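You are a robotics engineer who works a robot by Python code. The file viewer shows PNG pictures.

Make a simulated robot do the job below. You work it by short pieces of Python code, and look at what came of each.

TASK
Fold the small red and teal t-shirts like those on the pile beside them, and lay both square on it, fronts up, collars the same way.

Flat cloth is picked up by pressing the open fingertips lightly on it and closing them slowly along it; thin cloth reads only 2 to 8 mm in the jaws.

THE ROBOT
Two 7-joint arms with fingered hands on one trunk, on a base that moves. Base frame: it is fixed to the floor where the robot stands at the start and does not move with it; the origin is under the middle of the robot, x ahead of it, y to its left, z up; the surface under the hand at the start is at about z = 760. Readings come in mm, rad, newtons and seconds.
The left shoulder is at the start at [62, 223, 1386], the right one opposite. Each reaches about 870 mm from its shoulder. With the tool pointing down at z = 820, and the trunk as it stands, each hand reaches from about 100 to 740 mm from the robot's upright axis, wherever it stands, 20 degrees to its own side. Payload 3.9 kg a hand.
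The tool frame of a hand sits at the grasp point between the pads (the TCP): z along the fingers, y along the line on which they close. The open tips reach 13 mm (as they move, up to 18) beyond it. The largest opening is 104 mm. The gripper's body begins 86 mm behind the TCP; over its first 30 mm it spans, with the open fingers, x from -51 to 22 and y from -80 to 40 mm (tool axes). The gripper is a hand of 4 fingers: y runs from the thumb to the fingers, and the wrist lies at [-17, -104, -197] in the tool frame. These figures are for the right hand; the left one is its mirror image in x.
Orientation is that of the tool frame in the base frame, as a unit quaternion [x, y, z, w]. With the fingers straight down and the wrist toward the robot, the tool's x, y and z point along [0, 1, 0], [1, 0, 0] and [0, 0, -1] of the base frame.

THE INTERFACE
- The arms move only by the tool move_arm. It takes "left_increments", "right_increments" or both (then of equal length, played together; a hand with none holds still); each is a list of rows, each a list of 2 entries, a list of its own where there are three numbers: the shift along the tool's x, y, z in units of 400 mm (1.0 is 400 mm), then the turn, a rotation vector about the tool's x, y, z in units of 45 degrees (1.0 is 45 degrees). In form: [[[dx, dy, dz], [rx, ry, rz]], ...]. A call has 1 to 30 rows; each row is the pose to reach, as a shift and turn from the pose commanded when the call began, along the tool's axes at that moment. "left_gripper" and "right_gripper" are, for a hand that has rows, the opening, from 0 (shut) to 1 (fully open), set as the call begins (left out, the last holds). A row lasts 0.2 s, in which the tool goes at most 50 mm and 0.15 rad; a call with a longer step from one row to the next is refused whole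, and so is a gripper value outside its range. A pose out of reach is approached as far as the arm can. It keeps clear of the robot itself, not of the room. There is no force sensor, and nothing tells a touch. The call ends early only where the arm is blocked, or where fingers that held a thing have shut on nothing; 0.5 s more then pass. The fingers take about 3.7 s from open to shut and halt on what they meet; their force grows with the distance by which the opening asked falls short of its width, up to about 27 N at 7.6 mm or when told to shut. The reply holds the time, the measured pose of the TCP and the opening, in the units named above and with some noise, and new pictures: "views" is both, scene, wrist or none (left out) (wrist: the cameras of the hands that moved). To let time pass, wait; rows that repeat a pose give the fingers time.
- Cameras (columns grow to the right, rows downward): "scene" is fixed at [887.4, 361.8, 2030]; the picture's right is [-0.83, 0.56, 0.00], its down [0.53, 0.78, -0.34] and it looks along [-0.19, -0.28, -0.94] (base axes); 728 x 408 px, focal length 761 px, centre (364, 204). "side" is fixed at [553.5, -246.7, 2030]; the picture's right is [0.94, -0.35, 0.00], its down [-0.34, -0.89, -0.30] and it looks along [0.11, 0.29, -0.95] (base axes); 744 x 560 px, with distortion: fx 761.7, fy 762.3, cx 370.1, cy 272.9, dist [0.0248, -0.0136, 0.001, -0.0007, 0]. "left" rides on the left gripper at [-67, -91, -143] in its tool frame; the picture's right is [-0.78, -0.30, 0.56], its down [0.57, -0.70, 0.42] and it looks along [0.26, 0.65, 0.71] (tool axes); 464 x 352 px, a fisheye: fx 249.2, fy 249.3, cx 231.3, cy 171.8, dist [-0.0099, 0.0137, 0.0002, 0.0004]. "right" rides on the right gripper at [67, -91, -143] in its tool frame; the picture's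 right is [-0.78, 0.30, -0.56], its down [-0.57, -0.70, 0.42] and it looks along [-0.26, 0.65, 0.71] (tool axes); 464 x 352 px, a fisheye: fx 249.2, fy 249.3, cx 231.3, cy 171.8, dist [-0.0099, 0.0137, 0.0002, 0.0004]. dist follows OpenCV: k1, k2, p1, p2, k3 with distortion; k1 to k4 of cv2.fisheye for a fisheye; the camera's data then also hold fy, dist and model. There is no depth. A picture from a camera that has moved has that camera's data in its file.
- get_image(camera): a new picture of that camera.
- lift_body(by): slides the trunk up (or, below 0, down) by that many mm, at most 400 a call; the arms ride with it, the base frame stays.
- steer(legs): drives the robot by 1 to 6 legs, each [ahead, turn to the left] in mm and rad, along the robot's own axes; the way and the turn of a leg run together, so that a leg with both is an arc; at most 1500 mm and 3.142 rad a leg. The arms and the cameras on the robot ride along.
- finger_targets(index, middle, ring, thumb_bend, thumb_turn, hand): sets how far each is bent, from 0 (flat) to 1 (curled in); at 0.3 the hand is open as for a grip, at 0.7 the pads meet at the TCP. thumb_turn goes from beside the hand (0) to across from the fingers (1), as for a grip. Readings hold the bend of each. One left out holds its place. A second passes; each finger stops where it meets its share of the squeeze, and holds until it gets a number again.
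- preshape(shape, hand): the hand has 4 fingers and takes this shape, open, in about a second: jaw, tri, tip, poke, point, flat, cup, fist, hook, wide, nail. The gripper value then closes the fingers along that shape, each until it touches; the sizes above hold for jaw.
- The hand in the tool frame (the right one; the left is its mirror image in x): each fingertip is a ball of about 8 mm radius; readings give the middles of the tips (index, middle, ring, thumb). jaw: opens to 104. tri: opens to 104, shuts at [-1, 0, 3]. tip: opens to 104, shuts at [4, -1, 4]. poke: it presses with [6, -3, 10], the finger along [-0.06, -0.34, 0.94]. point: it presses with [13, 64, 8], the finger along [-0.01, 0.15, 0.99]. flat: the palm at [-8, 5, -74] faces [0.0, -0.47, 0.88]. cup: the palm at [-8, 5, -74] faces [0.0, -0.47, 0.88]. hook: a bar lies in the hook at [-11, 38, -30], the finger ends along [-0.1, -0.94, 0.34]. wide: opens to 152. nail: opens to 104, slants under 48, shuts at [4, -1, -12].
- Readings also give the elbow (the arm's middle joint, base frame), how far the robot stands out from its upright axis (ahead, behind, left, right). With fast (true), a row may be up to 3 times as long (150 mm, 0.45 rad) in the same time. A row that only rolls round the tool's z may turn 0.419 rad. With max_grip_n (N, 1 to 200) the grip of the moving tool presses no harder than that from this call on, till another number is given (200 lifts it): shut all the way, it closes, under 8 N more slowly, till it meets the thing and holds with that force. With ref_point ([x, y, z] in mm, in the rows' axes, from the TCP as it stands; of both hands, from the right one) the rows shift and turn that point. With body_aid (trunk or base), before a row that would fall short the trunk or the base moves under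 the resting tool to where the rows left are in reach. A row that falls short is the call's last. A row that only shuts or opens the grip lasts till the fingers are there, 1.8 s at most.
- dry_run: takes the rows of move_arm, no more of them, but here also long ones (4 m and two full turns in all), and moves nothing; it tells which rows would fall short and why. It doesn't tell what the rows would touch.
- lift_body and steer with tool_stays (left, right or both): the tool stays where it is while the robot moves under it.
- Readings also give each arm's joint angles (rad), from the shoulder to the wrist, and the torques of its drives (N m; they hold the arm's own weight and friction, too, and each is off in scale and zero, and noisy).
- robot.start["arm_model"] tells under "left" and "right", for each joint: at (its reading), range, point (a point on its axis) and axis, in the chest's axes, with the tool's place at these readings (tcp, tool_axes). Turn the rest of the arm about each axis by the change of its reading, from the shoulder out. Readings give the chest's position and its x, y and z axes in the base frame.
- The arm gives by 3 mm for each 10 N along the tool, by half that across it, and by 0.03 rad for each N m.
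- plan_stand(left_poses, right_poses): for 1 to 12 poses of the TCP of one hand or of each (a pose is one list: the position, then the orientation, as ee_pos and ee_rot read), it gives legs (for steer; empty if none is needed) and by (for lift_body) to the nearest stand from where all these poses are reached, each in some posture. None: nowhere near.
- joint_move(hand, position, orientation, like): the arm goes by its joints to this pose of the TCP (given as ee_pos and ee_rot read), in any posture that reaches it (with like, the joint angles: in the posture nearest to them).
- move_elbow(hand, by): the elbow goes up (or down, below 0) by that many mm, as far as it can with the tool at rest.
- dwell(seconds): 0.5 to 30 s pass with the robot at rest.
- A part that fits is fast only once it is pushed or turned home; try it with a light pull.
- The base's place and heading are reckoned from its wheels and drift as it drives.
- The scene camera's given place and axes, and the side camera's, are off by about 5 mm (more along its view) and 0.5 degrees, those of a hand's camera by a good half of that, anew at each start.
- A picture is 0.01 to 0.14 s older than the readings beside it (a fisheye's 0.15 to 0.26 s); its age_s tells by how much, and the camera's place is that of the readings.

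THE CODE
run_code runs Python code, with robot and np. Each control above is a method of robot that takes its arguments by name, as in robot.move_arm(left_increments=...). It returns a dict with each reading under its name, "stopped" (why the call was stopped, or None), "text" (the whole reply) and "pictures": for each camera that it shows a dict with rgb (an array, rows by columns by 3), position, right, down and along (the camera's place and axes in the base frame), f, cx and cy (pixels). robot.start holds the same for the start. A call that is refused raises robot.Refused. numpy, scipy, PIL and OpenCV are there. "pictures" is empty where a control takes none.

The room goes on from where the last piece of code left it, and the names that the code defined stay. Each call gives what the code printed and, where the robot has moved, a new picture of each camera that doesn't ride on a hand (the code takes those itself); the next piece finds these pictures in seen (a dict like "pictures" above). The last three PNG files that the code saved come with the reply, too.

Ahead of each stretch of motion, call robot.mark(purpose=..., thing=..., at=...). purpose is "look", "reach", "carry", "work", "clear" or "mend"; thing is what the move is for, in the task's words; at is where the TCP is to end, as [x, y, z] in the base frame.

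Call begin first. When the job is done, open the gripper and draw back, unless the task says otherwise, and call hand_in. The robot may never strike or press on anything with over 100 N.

Request:
begin()

```text
The code runs in /workdir/runs/start0.
time_s: 0.0
left_ee_pos: [426.9, 310.7, 978.3]
left_ee_rot: [0.708, 0.706, -0.004, 0.003]
left_opening: 103.7
left_shape: jaw
left_bend: [0.3, 0.3, 0.3, 0.3, 0.98]
left_fingertips: [[-11.9, 59.1, 3.4], [11.5, 60.3, 3.9], [34.9, 60.3, -0.1], [-0.1, -59.9, 0.7]]
left_joint angles: [-0.408, 0.524, -0.138, 2.229, 0.251, -1.087, 0.337]
left_joint torques: [3.91, 4.31, 4.33, 7.77, -1.0, 0.73, 0.01]
left_elbow: [-23.1, 360.0, 1144.9]
right_ee_pos: [479.9, -109.0, 985.5]
right_ee_rot: [0.706, 0.708, 0.0, 0.0]
right_opening: 103.7
right_shape: jaw
right_bend: [0.3, 0.3, 0.3, 0.3, 0.98]
right_fingertips: [[11.2, 58.4, 3.8], [-9.8, 59.2, 3.8], [-34.9, 58.7, -0.4], [-0.2, -59.5, 0.6]]
right_joint angles: [-0.101, 0.152, -0.557, 2.019, -0.257, -1.304, 0.557]
right_joint torques: [5.67, -2.59, 1.65, 8.53, -1.26, 0.88, -0.05]
right_elbow: [65.2, -250.9, 1095.1]
trunk travel left (down, up): [-837.0, 103.0]
robot x, y, heading: [0.7, 3.4, -0.002]
stands out: [560.0, 240.0, 430.0, 320.0]
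chest position: [0.2, -0.1, 1384.7]
chest axes: [[1.0, 0.0, -0.0001], [0.0, 1.0, -0.0001], [0.0001, 0.0001, 1.0]]
at 0 s; pictures: scene, side
```

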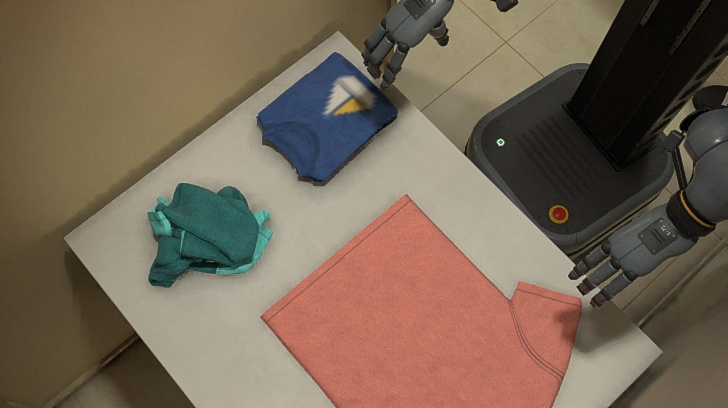

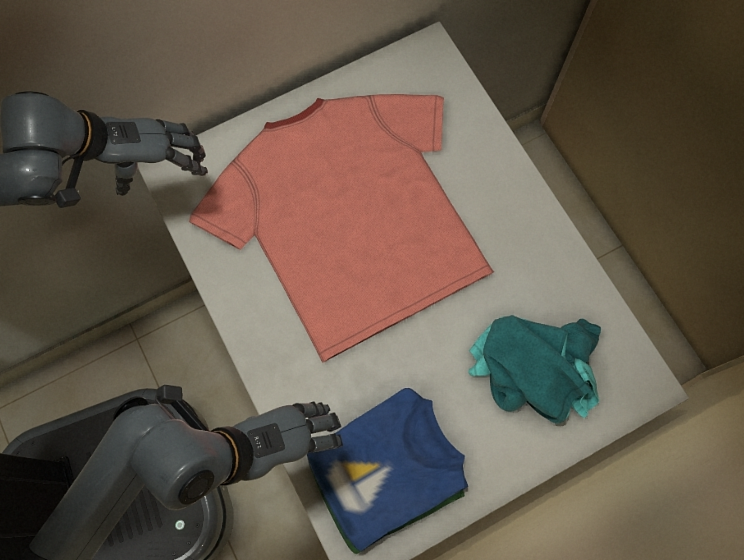

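```python
import numpy as np, cv2, json
from PIL import Image
from scipy.spatial.transform import Rotation as Rot
print(robot.start.keys())
for k,v in robot.start['pictures'].items():
    print(k,{a:(b if a!='rgb' else b.shape) for a,b in v.items()})
print(robot.start['arm_model'])
print(robot.start['text'])
print([m for m in dir(robot) if not m.startswith('_')])
```

```text
dict_keys(['stopped', 'text', 'time_s', 'left_ee_pos', 'left_ee_rot', 'left_opening', 'left_shape', 'left_bend', 'left_fingertips', 'left_joint angles', 'left_joint torques', 'left_elbow', 'right_ee_pos', 'right_ee_rot', 'right_opening', 'right_shape', 'right_bend', 'right_fingertips', 'right_joint angles', 'right_joint torques', 'right_elbow', 'trunk travel left (down, up)', 'robot x, y, heading', 'stands out', 'chest position', 'chest axes', 'pictures', 'arm_model'])
scene {'position': array([ 887.4,  361.8, 2030. ]), 'right': array([-0.8285,  0.56  ,  0.    ]), 'down': array([ 0.5261,  0.7783, -0.3427]), 'along': array([-0.1919, -0.2839, -0.9394]), 'f': 761.3, 'cx': 364.0, 'cy': 204.0, 'age_s': 0.026, 'rgb': (408, 728, 3)}
right {'position': array([ 388.6,  -42.5, 1129.3]), 'right': array([ 0.299 , -0.7749,  0.5568]), 'down': array([-0.6994, -0.5749, -0.4246]), 'along': array([ 0.6491, -0.2626, -0.714 ]), 'f': 249.2, 'cx': 231.3, 'cy': 171.8, 'fy': 249.3, 'dist': array([-0.0099,  0.0137,  0.0002,  0.0004]), 'model': 'fisheye', 'age_s': 0.24, 'rgb': (352, 464, 3)}
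left {'position': array([ 336.7,  246.1, 1121.7]), 'right': array([-0.2996, -0.7792, -0.5505]), 'down': array([-0.7005,  0.5714, -0.4277]), 'along': array([ 0.6478,  0.2575, -0.717 ]), 'f': 249.2, 'cx': 231.3, 'cy': 171.8, 'fy': 249.3, 'dist': array([-0.0099,  0.0137,  0.0002,  0.0004]), 'model': 'fisheye', 'age_s': 0.199, 'rgb': (352, 464, 3)}
side {'position': array([ 553.5, -246.7, 2030. ]), 'right': array([ 0.9358, -0.3527,  0.    ]), 'down': array([-0.3359, -0.8912, -0.3049]), 'along': array([ 0.1075,  0.2854, -0.9524]), 'f': 761.7, 'cx': 370.1, 'cy': 272.9, 'fy': 762.3, 'dist': array([ 0.0248, -0.0136,  0.001 , -0.0007,  0.    ]), 'model': 'radial', 'age_s': 0.031, 'rgb': (560, 744, 3)}
{'left': {'at': [-0.40806, 0.52377, -0.13736, 2.22791, 0.25133, -1.08821, 0.33667], 'range': [[-1.15192, 2.96706], [-0.40143, 2.56563], [-2.56563, 2.56563], [0.03491, 2.51327], [-2.86234, 2.86234], [-2.00713, 2.00713], [-3.00197, 3.00197]], 'point': [[69.9, 153.4, 0.1], [61.7, 222.5, 1.7], [28.2, 263.8, -66.8], [-23.4, 360.2, -239.7], [87.1, 339.3, -251.9], [322.9, 329.5, -209.4], [355.9, 329.0, -253.4]], 'axis': [[0.0, -0.9553, -0.2956], [0.918, 0.1173, -0.3789], [0.3868, -0.4766, 0.7894], [-0.2129, -0.8791, -0.4264], [-0.9467, 0.2936, -0.1327], [-0.2664, -0.9448, -0.1906], [-0.6, 0.0078, 0.7999]], 'slides': [False, False, False, False, False, False, False], 'tcp': [426.8, 310.8, -406.1], 'tool_axes': [[0.0022, 1.0, -0.0081], [1.0, -0.0022, -0.0022], [-0.0022, -0.0081, -1.0]]}, 'right': {'at': [-0.10088, 0.15149, -0.55693, 2.02022, -0.25639, -1.30376, 0.55641], 'range': [[-1.15192, 2.96706], [-0.40143, 2.56563], [-2.56563, 2.56563], [0.03491, 2.51327], [-2.86234, 2.86234], [-2.00713, 2.00713], [-3.00197, 3.00197]], 'point': [[69.9, -153.6, 0.1], [67.8, -223.1, 0.2], [59.2, -236.1,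 -85.2], [64.4, -251.5, -289.1], [161.3, -193.2, -286.9], [375.4, -126.5, -202.0], [408.5, -126.4, -246.0]], 'axis': [[0.0, -0.9554, 0.2954], [-0.9949, 0.0297, 0.0961], [-0.0994, -0.1494, -0.9838], [0.5132, -0.8547, 0.0779], [0.811, 0.5127, 0.2817], [0.4253, -0.8474, 0.3178], [0.6015, 0.0022, -0.7989]], 'slides': [False, False, False, False, False, False, False], 'tcp': [479.7, -109.3, -398.6], 'tool_axes': [[-0.004, 1.0, -0.0002], [1.0, 0.004, -0.0004], [-0.0004, -0.0002, -1.0]]}}
time_s: 0.0
left_ee_pos: [426.9, 310.7, 978.3]
left_ee_rot: [0.708, 0.706, -0.004, 0.003]
left_opening: 103.7
left_shape: jaw
left_bend: [0.3, 0.3, 0.3, 0.3, 0.98]
left_fingertips: [[-11.9, 59.1, 3.4], [11.5, 60.3, 3.9], [34.9, 60.3, -0.1], [-0.1, -59.9, 0.7]]
left_joint angles: [-0.408, 0.524, -0.138, 2.229, 0.251, -1.087, 0.337]
left_joint torques: [3.91, 4.31, 4.33, 7.77, -1.0, 0.73, 0.01]
left_elbow: [-23.1, 360.0, 1144.9]
right_ee_pos: [479.9, -109.0, 985.5]
right_ee_rot: [0.706, 0.708, 0.0, 0.0]
right_opening: 103.7
right_shape: jaw
right_bend: [0.3, 0.3, 0.3, 0.3, 0.98]
right_fingertips: [[11.2, 58.4, 3.8], [-9.8, 59.2, 3.8], [-34.9, 58.7, -0.4], [-0.2, -59.5, 0.6]]
right_joint angles: [-0.101, 0.152, -0.557, 2.019, -0.257, -1.304, 0.557]
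right_joint torques: [5.67, -2.59, 1.65, 8.53, -1.26, 0.88, -0.05]
right_elbow: [65.2, -250.9, 1095.1]
trunk travel left (down, up): [-837.0, 103.0]
robot x, y, heading: [0.7, 3.4, -0.002]
stands out: [560.0, 240.0, 430.0, 320.0]
chest position: [0.2, -0.1, 1384.7]
chest axes: [[1.0, 0.0, -0.0001], [0.0, 1.0, -0.0001], [0.0001, 0.0001, 1.0]]
['Refused', 'start']
at 0 s; pictures: none, as the robot has not moved
```

```python
def proj(cam,P):
    P=np.asarray(P,float); sh=P.shape[:-1]
    d=P.reshape(-1,3)-np.asarray(cam['position'])
    X=d@np.asarray(cam['right']);Y=d@np.asarray(cam['down']);Z=d@np.asarray(cam['along'])
    fx=cam['f'];fy=cam.get('fy',fx);m=cam.get('model')
    if m=='fisheye':
        r=np.hypot(X,Y);th=np.arctan2(r,Z);k=cam['dist']
        td=th*(1+k[0]*th**2+k[1]*th**4+k[2]*th**6+k[3]*th**8)
        x=X/np.maximum(r,1e-9)*td;y=Y/np.maximum(r,1e-9)*td
    else:
        x=X/Z;y=Y/Z
        if m=='radial':
            k1,k2,p1,p2,k3=cam['dist'];r2=x*x+y*y;s=1+k1*r2+k2*r2**2+k3*r2**3
            x,y=x*s+2*p1*x*y+p2*(r2+2*x*x),y*s+p1*(r2+2*y*y)+2*p2*x*y
    return np.stack([fx*x+cam['cx'],fy*y+cam['cy']],-1).reshape(sh+(2,))
def ray(cam,uv):
    fx=cam['f'];fy=cam.get('fy',fx);m=cam.get('model')
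    K=np.array([[fx,0,cam['cx']],[0,fy,cam['cy']],[0,0,1.]])
    p=np.array(uv,float).reshape(1,1,2)
    if m=='fisheye':
        x=(uv[0]-cam['cx'])/fx;y=(uv[1]-cam['cy'])/fy;td=np.hypot(x,y);k=cam['dist'];th=td
        for i in range(20): th=td/(1+k[0]*th**2+k[1]*th**4+k[2]*th**6+k[3]*th**8)
        v=np.array([x/max(td,1e-9)*np.sin(th),y/max(td,1e-9)*np.sin(th),np.cos(th)])
    elif m=='radial':
        x,y=cv2.undistortPoints(p,K,np.array(cam['dist'])).ravel();v=np.array([x,y,1])
    else: v=np.array([(uv[0]-cam['cx'])/fx,(uv[1]-cam['cy'])/fy,1])
    d=v[0]*np.asarray(cam['right'])+v[1]*np.asarray(cam['down'])+v[2]*np.asarray(cam['along'])
    return np.asarray(cam['position'],float),d/np.linalg.norm(d)
def unproj(cam,uv,z=760):
    o,d=ray(cam,uv);return o+d*(z-o[2])/d[2]
def tri(*obs):
    A=np.zeros((3,3));b=np.zeros(3);rs=[]
    for cam,uv in obs:
        o,d=ray(cam,uv);M=np.eye(3)-np.outer(d,d);A+=M;b+=M@o;rs.append((o,M))
    p=np.linalg.solve(A,b);return p,[float(np.linalg.norm(M@(p-o))) for o,M in rs]
def ortho(cam,z=760,xr=(300,1100),yr=(-560,560),s=1.0,grid=True,step=50):
    # up = +x, left = +y
    H=int((xr[1]-xr[0])*s);W=int((yr[1]-yr[0])*s)
    xs=xr[1]-np.arange(H)/s;ys=yr[1]-np.arange(W)/s
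    Y,X=np.meshgrid(ys,xs);uv=proj(cam,np.stack([X,Y,np.full_like(X,z)],-1)).astype(np.float32)
    im=cv2.remap(np.ascontiguousarray(cam['rgb']),uv[...,0],uv[...,1],cv2.INTER_CUBIC)
    if grid:
        ov=im.copy()
        for x in range(int(np.ceil(xr[0]/step))*step,int(xr[1])+1,step):
            r=int((xr[1]-x)*s);cv2.line(ov,(0,r),(W,r),(255,255,255),1)
        for y in range(int(np.ceil(yr[0]/step))*step,int(yr[1])+1,step):
            c=int((yr[1]-y)*s);cv2.line(ov,(c,0),(c,H),(255,255,255),1)
        im=cv2.addWeighted(im,0.8,ov,0.2,0)
        for x in range(int(np.ceil(xr[0]/step))*step,int(xr[1])+1,step):
            cv2.putText(im,str(x),(2,int((xr[1]-x)*s)+4),0,0.4,(255,255,0),1)
        for y in range(int(np.ceil(yr[0]/step))*step,int(yr[1])+1,step):
            cv2.putText(im,str(y),(int((yr[1]-y)*s)-14,12),0,0.4,(255,255,0),1)
    return im
def save(n,im): Image.fromarray(im).save(n+'.png')
def up(im,k): return cv2.resize(im,None,fx=k,fy=k,interpolation=cv2.INTER_CUBIC)
P0=robot.start['pictures']
save('o_side',ortho(P0['side'],xr=(250,1100),yr=(-600,600)))
save('o_scene',ortho(P0['scene'],xr=(250,1100),yr=(-600,600)))
save('hands',np.hstack([up(P0['left']['rgb'],1.6),up(P0['right']['rgb'],1.6)]))
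```

```text
at 0 s; pictures: o_side.png, o_scene.png, hands.png
```

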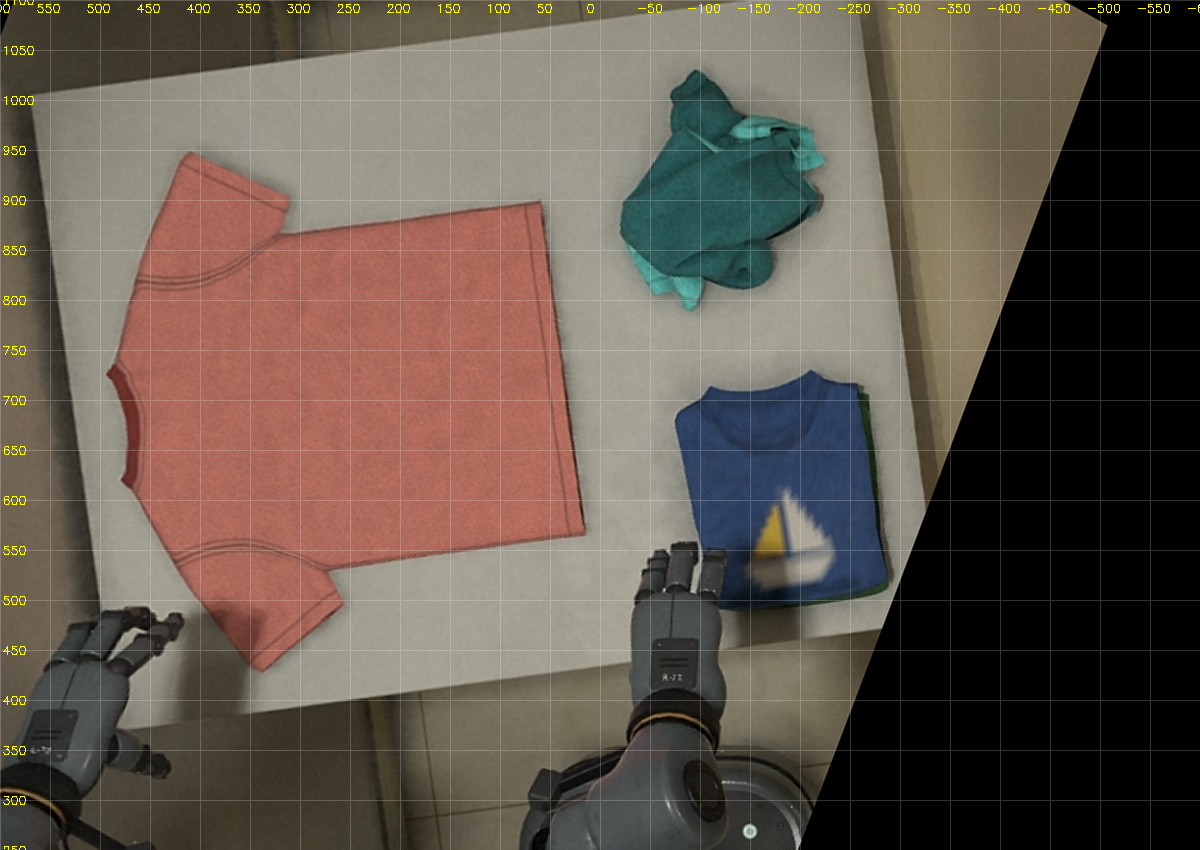

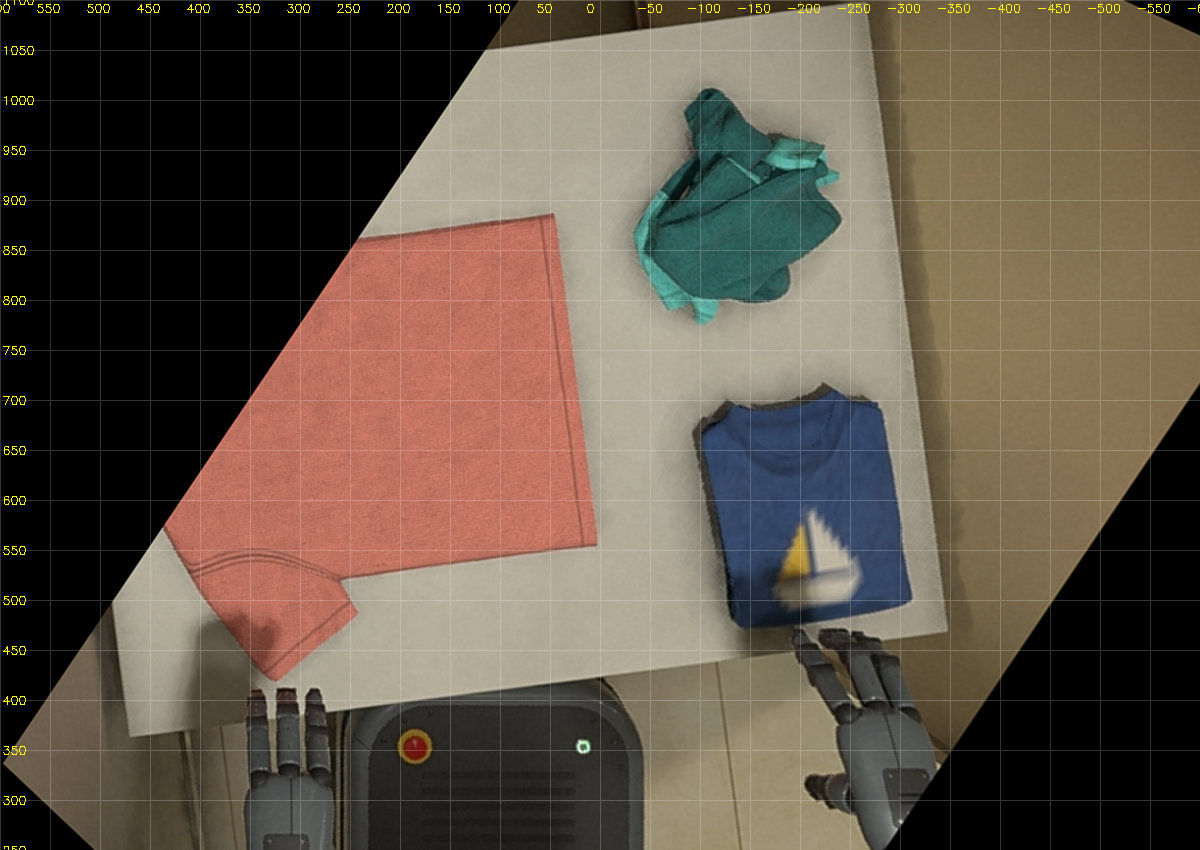

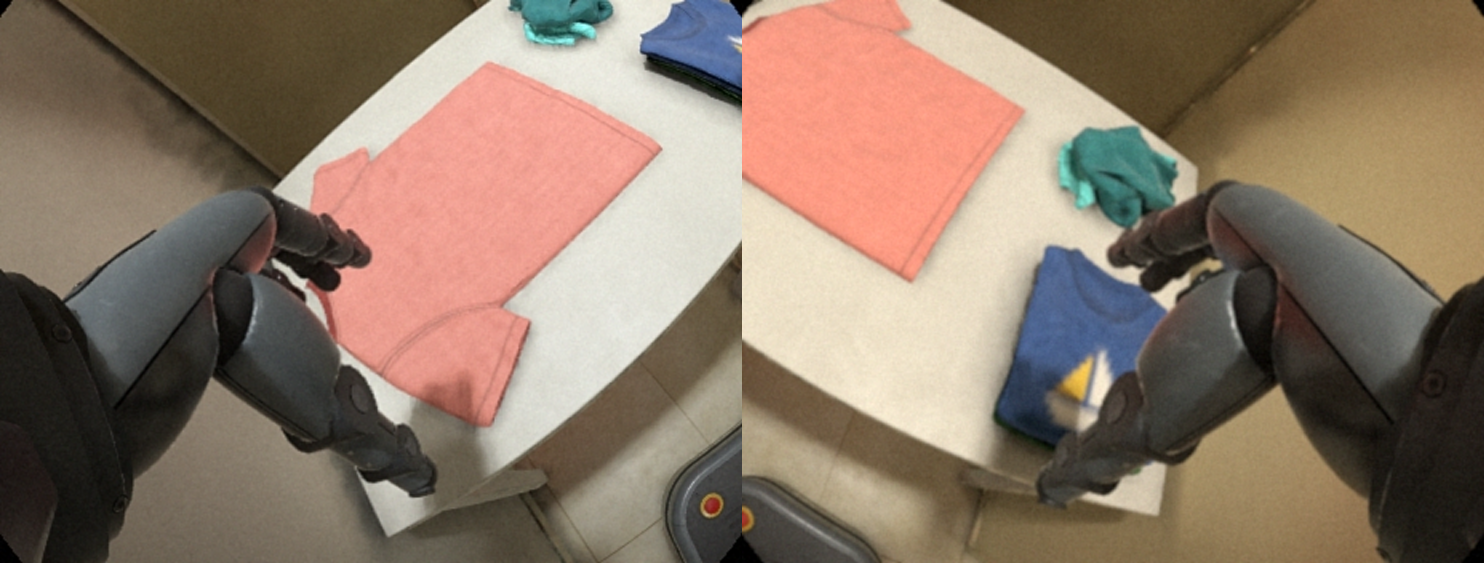

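```python
a=ortho(P0['side'],z=790,xr=(440,760),yr=(-340,-40),s=2.4,grid=False)
b=ortho(P0['scene'],z=790,xr=(440,760),yr=(-340,-40),s=2.4,grid=False)
save('pile',np.hstack([a,b]))
a=ortho(P0['side'],z=780,xr=(750,1050),yr=(-280,20),s=2.4,grid=False)
b=ortho(P0['scene'],z=780,xr=(750,1050),yr=(-280,20),s=2.4,grid=False)
save('teal',np.hstack([a,b]))
L=P0['left']['rgb'];R=P0['right']['rgb']
g=lambda im:(255*(im/255.)**0.6).astype(np.uint8)
save('zz',np.hstack([up(g(L[0:110,300:464]),5),up(g(R[60:335,130:300]),2)]))
```

```text
at 0 s; pictures: pile.png, teal.png, zz.png
```

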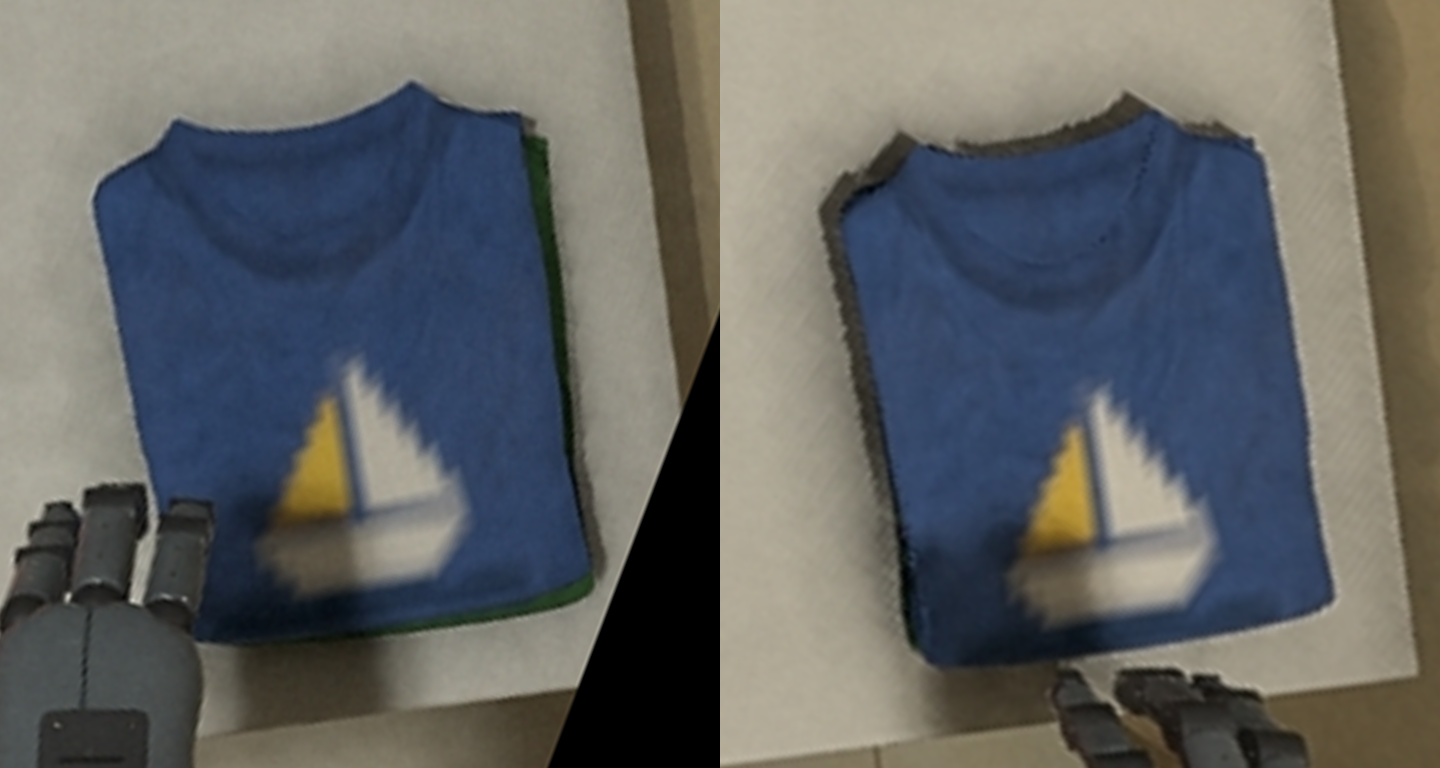

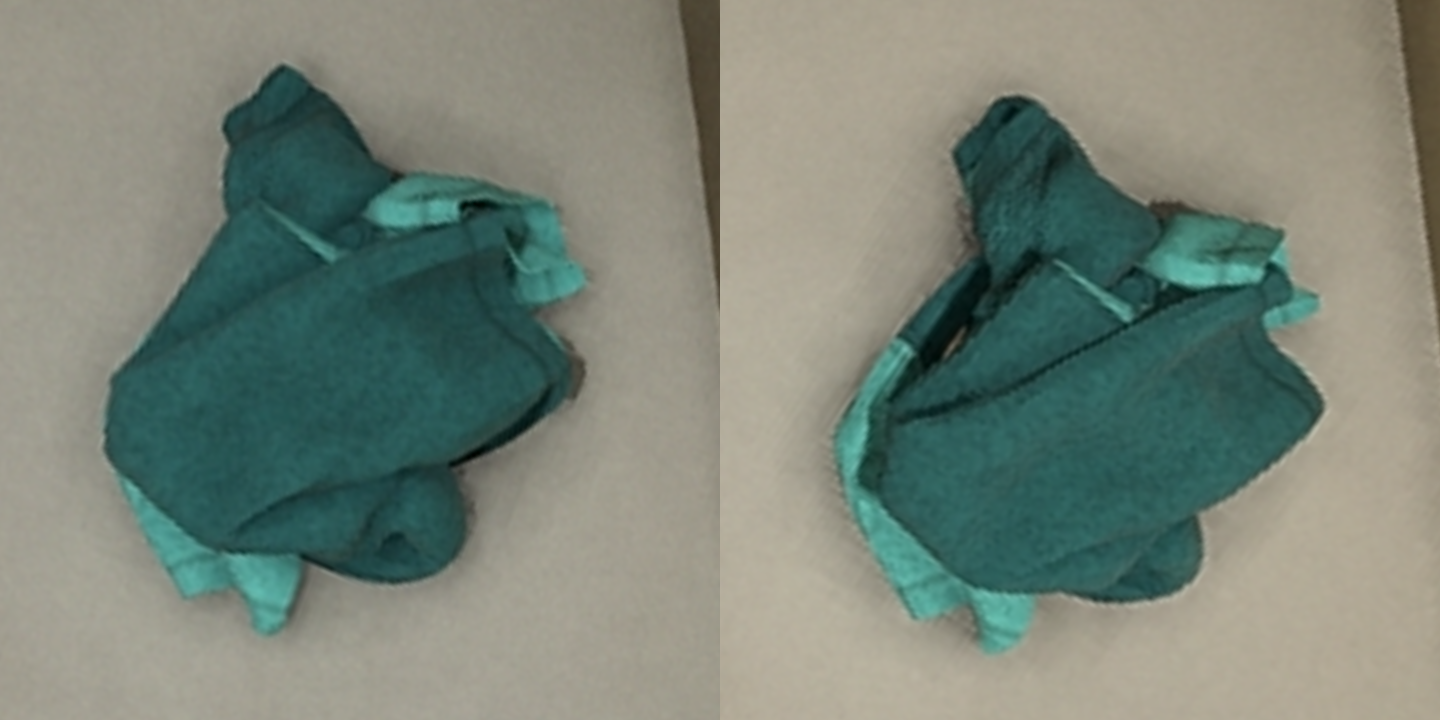

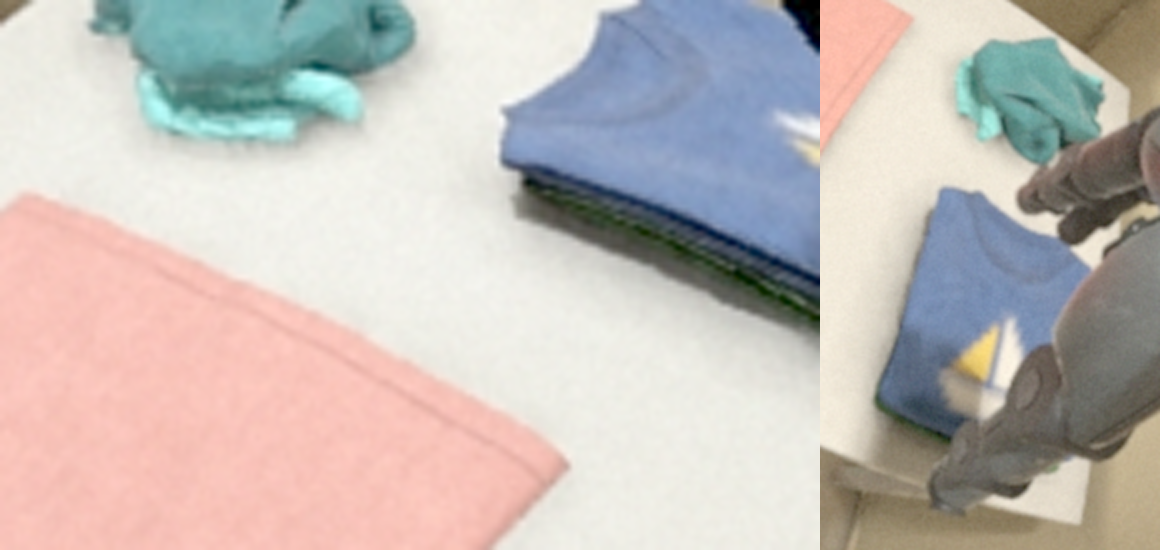

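```python
def crops(cam,pts,r=14,k=8):
    out=[]
    for (u,v) in pts:
        u0,v0=int(round(u)),int(round(v))
        im=cv2.copyMakeBorder(cam['rgb'],200,200,200,200,cv2.BORDER_CONSTANT)
        if not(-150<u0<im.shape[1]-250 and -150<v0<im.shape[0]-250): out.append(np.zeros(((2*r+1)*k,(2*r+1)*k,3),np.uint8));continue
        c=up(im[v0+200-r:v0+200+r+1,u0+200-r:u0+200+r+1],k).copy()
        cu=int((u-u0+r+0.5)*k);cv=int((v-v0+r+0.5)*k)
        cv2.drawMarker(c,(cu,cv),(0,255,0),cv2.MARKER_CROSS,10,1)
        cv2.putText(c,'%.1f,%.1f'%(u,v),(2,12),0,0.4,(255,255,0),1)
        out.append(c)
    return np.hstack(out)
pts=np.array([[560,10,762],[893,53,762],[493,250,762],[425,332,762],[526,265,762],[366,478,760],[470,-338,760],[1097,-258,760]],float)
save('c',np.vstack([crops(P0[c],proj(P0[c],pts),r=12,k=7) for c in ['side','scene','left','right']]))
```

```text
at 0 s; pictures: c.png
```

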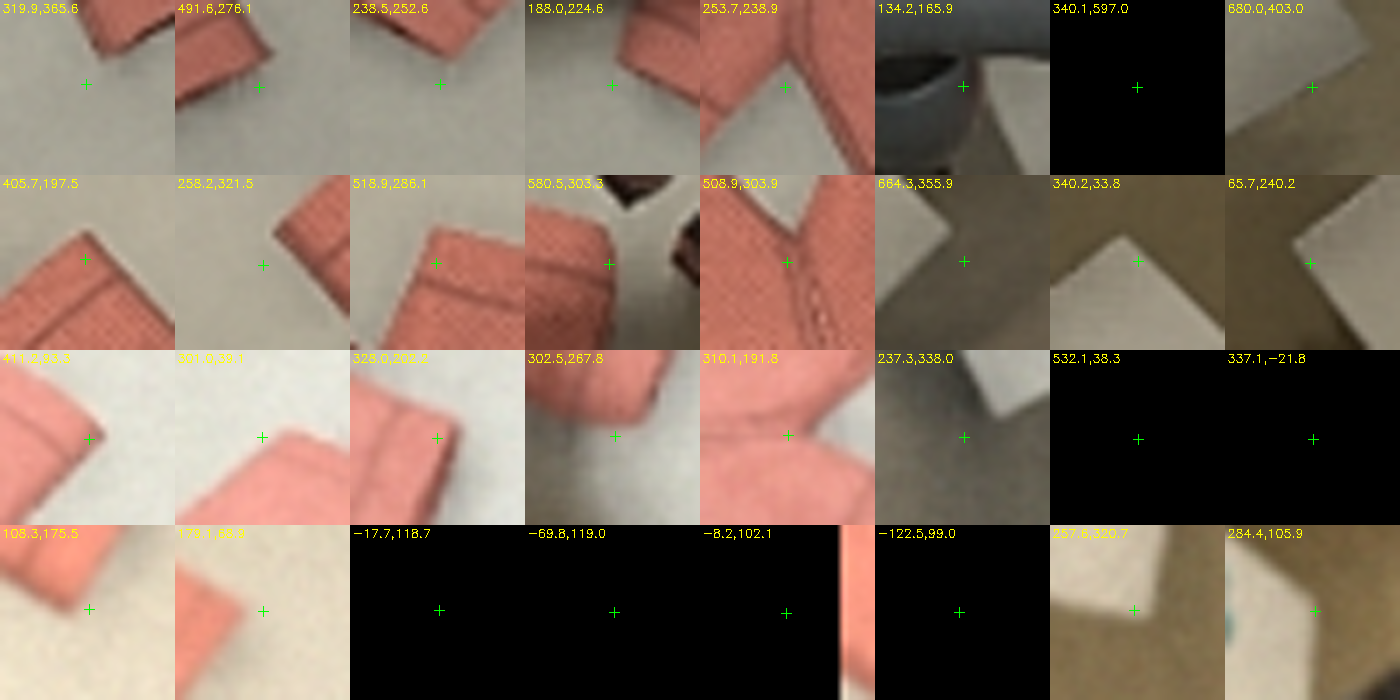

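```python
from scipy.optimize import least_squares
cams=['side','scene','left','right']
raw={'side':{0:(103,60),1:(273,55),2:(452,63),4:(789,57),7:(1372,48)},
'scene':{0:(87,231),1:(272,232),2:(434,226),4:(797,235),5:(952,230),6:(1123,235),7:(1292,243)},
'left':{0:(106,436),1:(286,428),2:(460,421),4:(808,430),5:(999,420)},
'right':{0:(70,615),1:(246,611),6:(1151,620),7:(1316,600)}}
obs=[]
for ci,c in enumerate(cams):
    uv=proj(P0[c],pts)
    for j,(a,b) in raw[c].items():
        u0,v0=np.round(uv[j])
        obs.append((c,j,np.array([u0-12+(a-175*j+0.5)/7-0.5,v0-12+(b-175*ci+0.5)/7-0.5])))
def corr(cam,d):
    c=dict(cam);R_=Rot.from_rotvec(d[3:]).as_matrix()
    c['position']=np.asarray(cam['position'])+d[:3]
    for k in('right','down','along'): c[k]=R_@np.asarray(cam[k])
    return c
def res(x):
    D={c:x[6*i:6*i+6] for i,c in enumerate(cams)};zt=x[24];Pxy=x[25:].reshape(-1,2);r=[]
    for c,j,uv in obs:
        r+=list((proj(corr(P0[c],D[c]),[*Pxy[j],zt+(2 if j<5 else 0)])-uv)/0.5)
    for c in cams:
        sp,sr=(4,0.006) if c in('side','scene') else (3,0.0045)
        r+=list(D[c][:3]/sp)+list(D[c][3:]/sr)
    r.append((zt-760)/8);r+=list((Pxy-pts[:,:2]).ravel()/200)
    return np.array(r)
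sol=least_squares(res,np.r_[np.zeros(24),760,pts[:,:2].ravel()],x_scale='jac')
np.set_printoptions(precision=3,suppress=True,linewidth=160)
print(sol.x[:24].reshape(4,6),sol.x[24],sol.x[25:].reshape(-1,2),sol.cost)
DC={c:sol.x[6*i:6*i+6] for i,c in enumerate(cams)}
def tips(st,h):
    R_=Rot.from_quat(st[h+'_ee_rot']).as_matrix();return np.array(st[h+'_ee_pos'])+np.array(st[h+'_fingertips'])@R_.T
T=np.vstack([tips(robot.start,'left'),tips(robot.start,'right')])
save('c',np.vstack([crops(corr(P0[c],DC[c]),proj(corr(P0[c],DC[c]),T),r=12,k=7) for c in ['side','scene']]))
```

```text
[[-1.008 -0.469 -4.469 -0.004  0.007 -0.004]
 [ 0.555  2.841  1.485  0.    -0.001  0.001]
 [-2.148  2.286  3.864  0.002  0.002  0.004]
 [ 2.406 -3.615 -2.39   0.001 -0.002 -0.004]] 761.4535785640701 [[ 557.071    7.767]
 [ 888.357   50.469]
 [ 490.27   246.499]
 [ 425.     332.   ]
 [ 521.881  264.256]
 [ 364.223  473.249]
 [ 470.278 -344.477]
 [1100.394 -261.869]] 13.286960179117223
at 0 s; pictures: c.png
```

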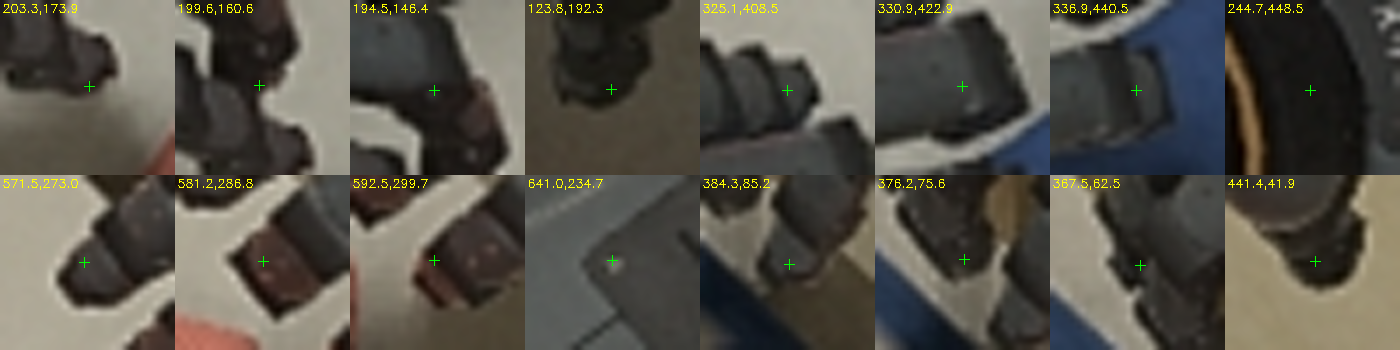

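```python
def C(cam,name): return corr(cam,DC[name])
S0=C(P0['side'],'side');E0=C(P0['scene'],'scene')
save('f1',g(ortho(S0,z=0,xr=(-500,1700),yr=(-900,1400),s=0.4,step=200)))
save('f2',g(ortho(E0,z=0,xr=(-500,1700),yr=(-900,1400),s=0.4,step=200)))
save('o',ortho(S0,z=763,xr=(340,1120),yr=(-380,600),s=1.4))
```

```text
at 0 s; pictures: f1.png, f2.png, o.png
```

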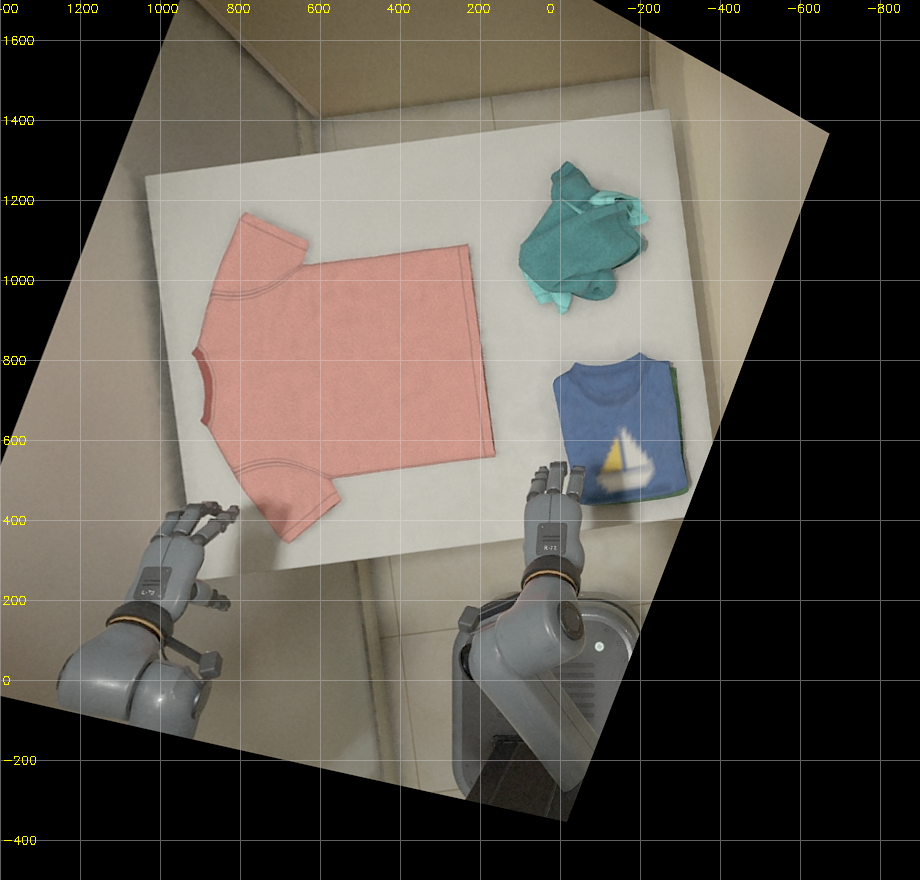

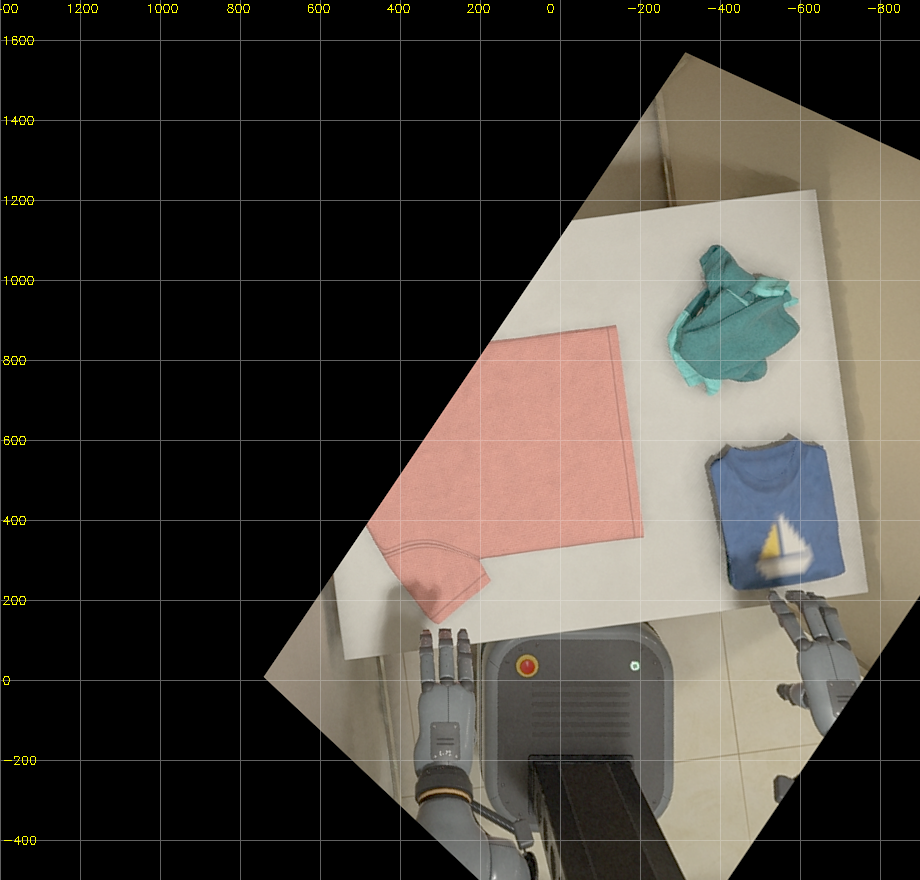

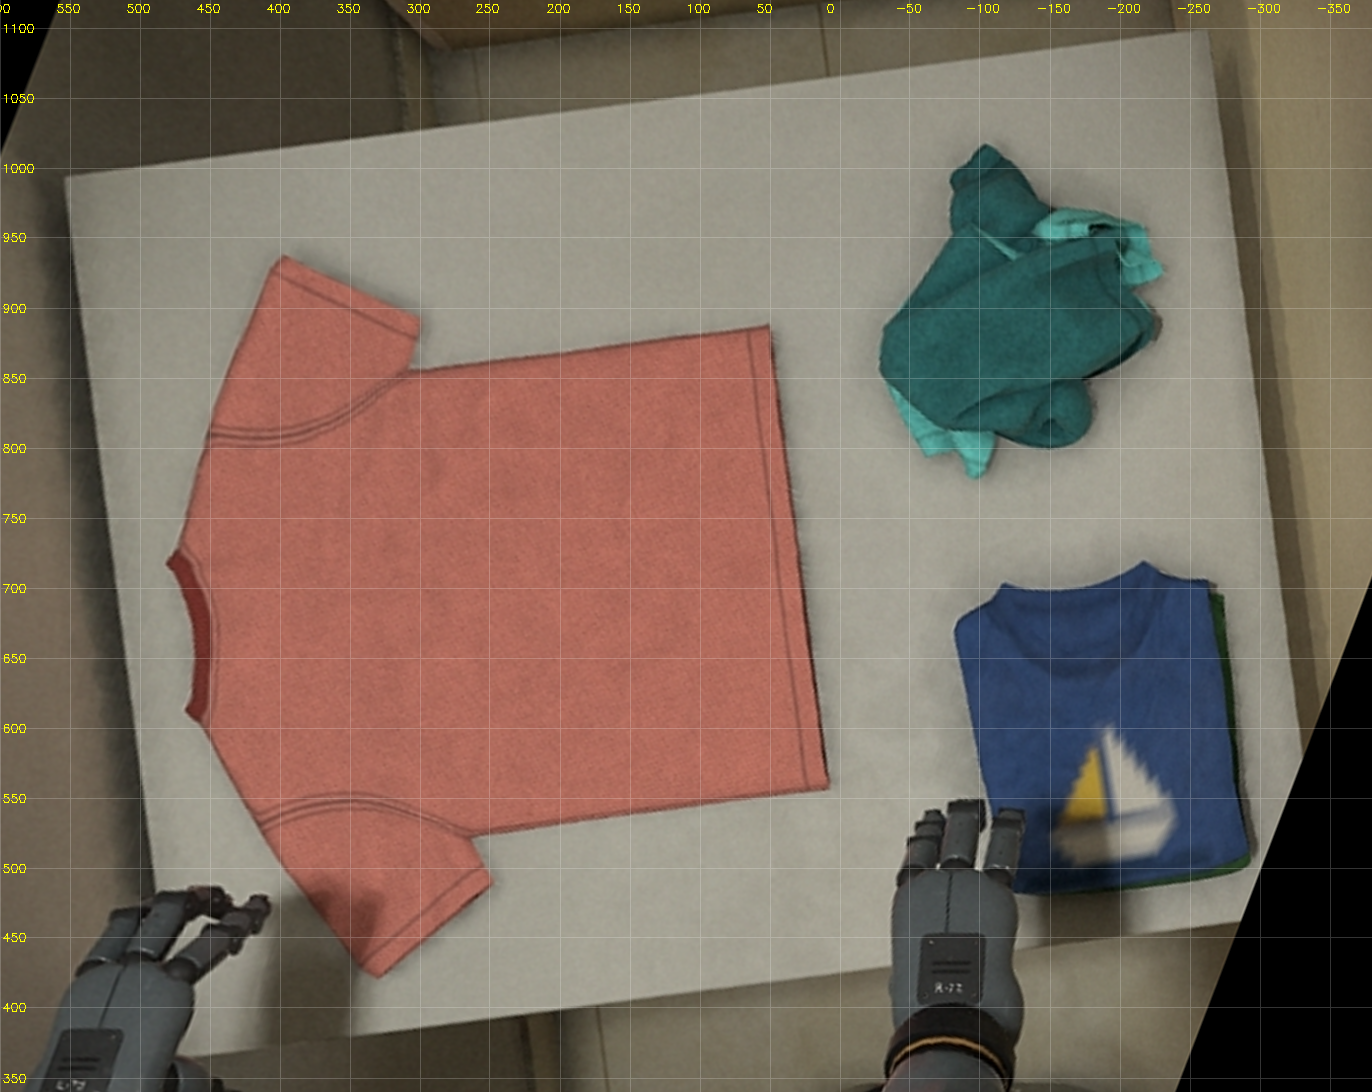

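```python
TH=np.radians(7.3);RT=Rot.from_euler('z',TH).as_matrix()
def W(p): return np.asarray(p,float)@RT.T      # table frame -> world
def Tf(p): return np.asarray(p,float)@RT       # world -> table frame
def camT(cam):
    c=dict(cam)
    for k in('position','right','down','along'): c[k]=Tf(cam[k])
    return c
def draw(cam,lines,k=2,gam=True):
    im=up(g(cam['rgb']) if gam else cam['rgb'],k).copy()
    for a,b,col in lines:
        P=np.linspace(a,b,60);d=(P-cam['position'])@cam['along'];uv=(proj(cam,P)+0.5)*k
        for q,dd in zip(uv,d):
            if dd>30 and np.all(np.abs(q)<5000): cv2.circle(im,(int(q[0]),int(q[1])),1,col,-1)
    return im
lines=[([-400,450,0],[1500,450,0],(255,0,0)),([-400,-430,0],[1500,-430,0],(255,0,0)),([300,-430,0],[300,-430,1500],(0,255,0)),([400,-430,0],[400,-430,1500],(0,0,255)),
([421,423,760],[421,-401,760],(255,255,0)),([421,423,760],[1058,423,760],(255,255,0)),([421,-401,760],[1058,-401,760],(255,255,0))]
save('a',draw(camT(E0),lines))
save('b',np.hstack([draw(camT(C(P0[c],c)),lines,k=1.7) for c in('left','right')]))
save('c',draw(camT(S0),lines,k=1.5))
```

```text
at 0 s; pictures: a.png, b.png, c.png
```

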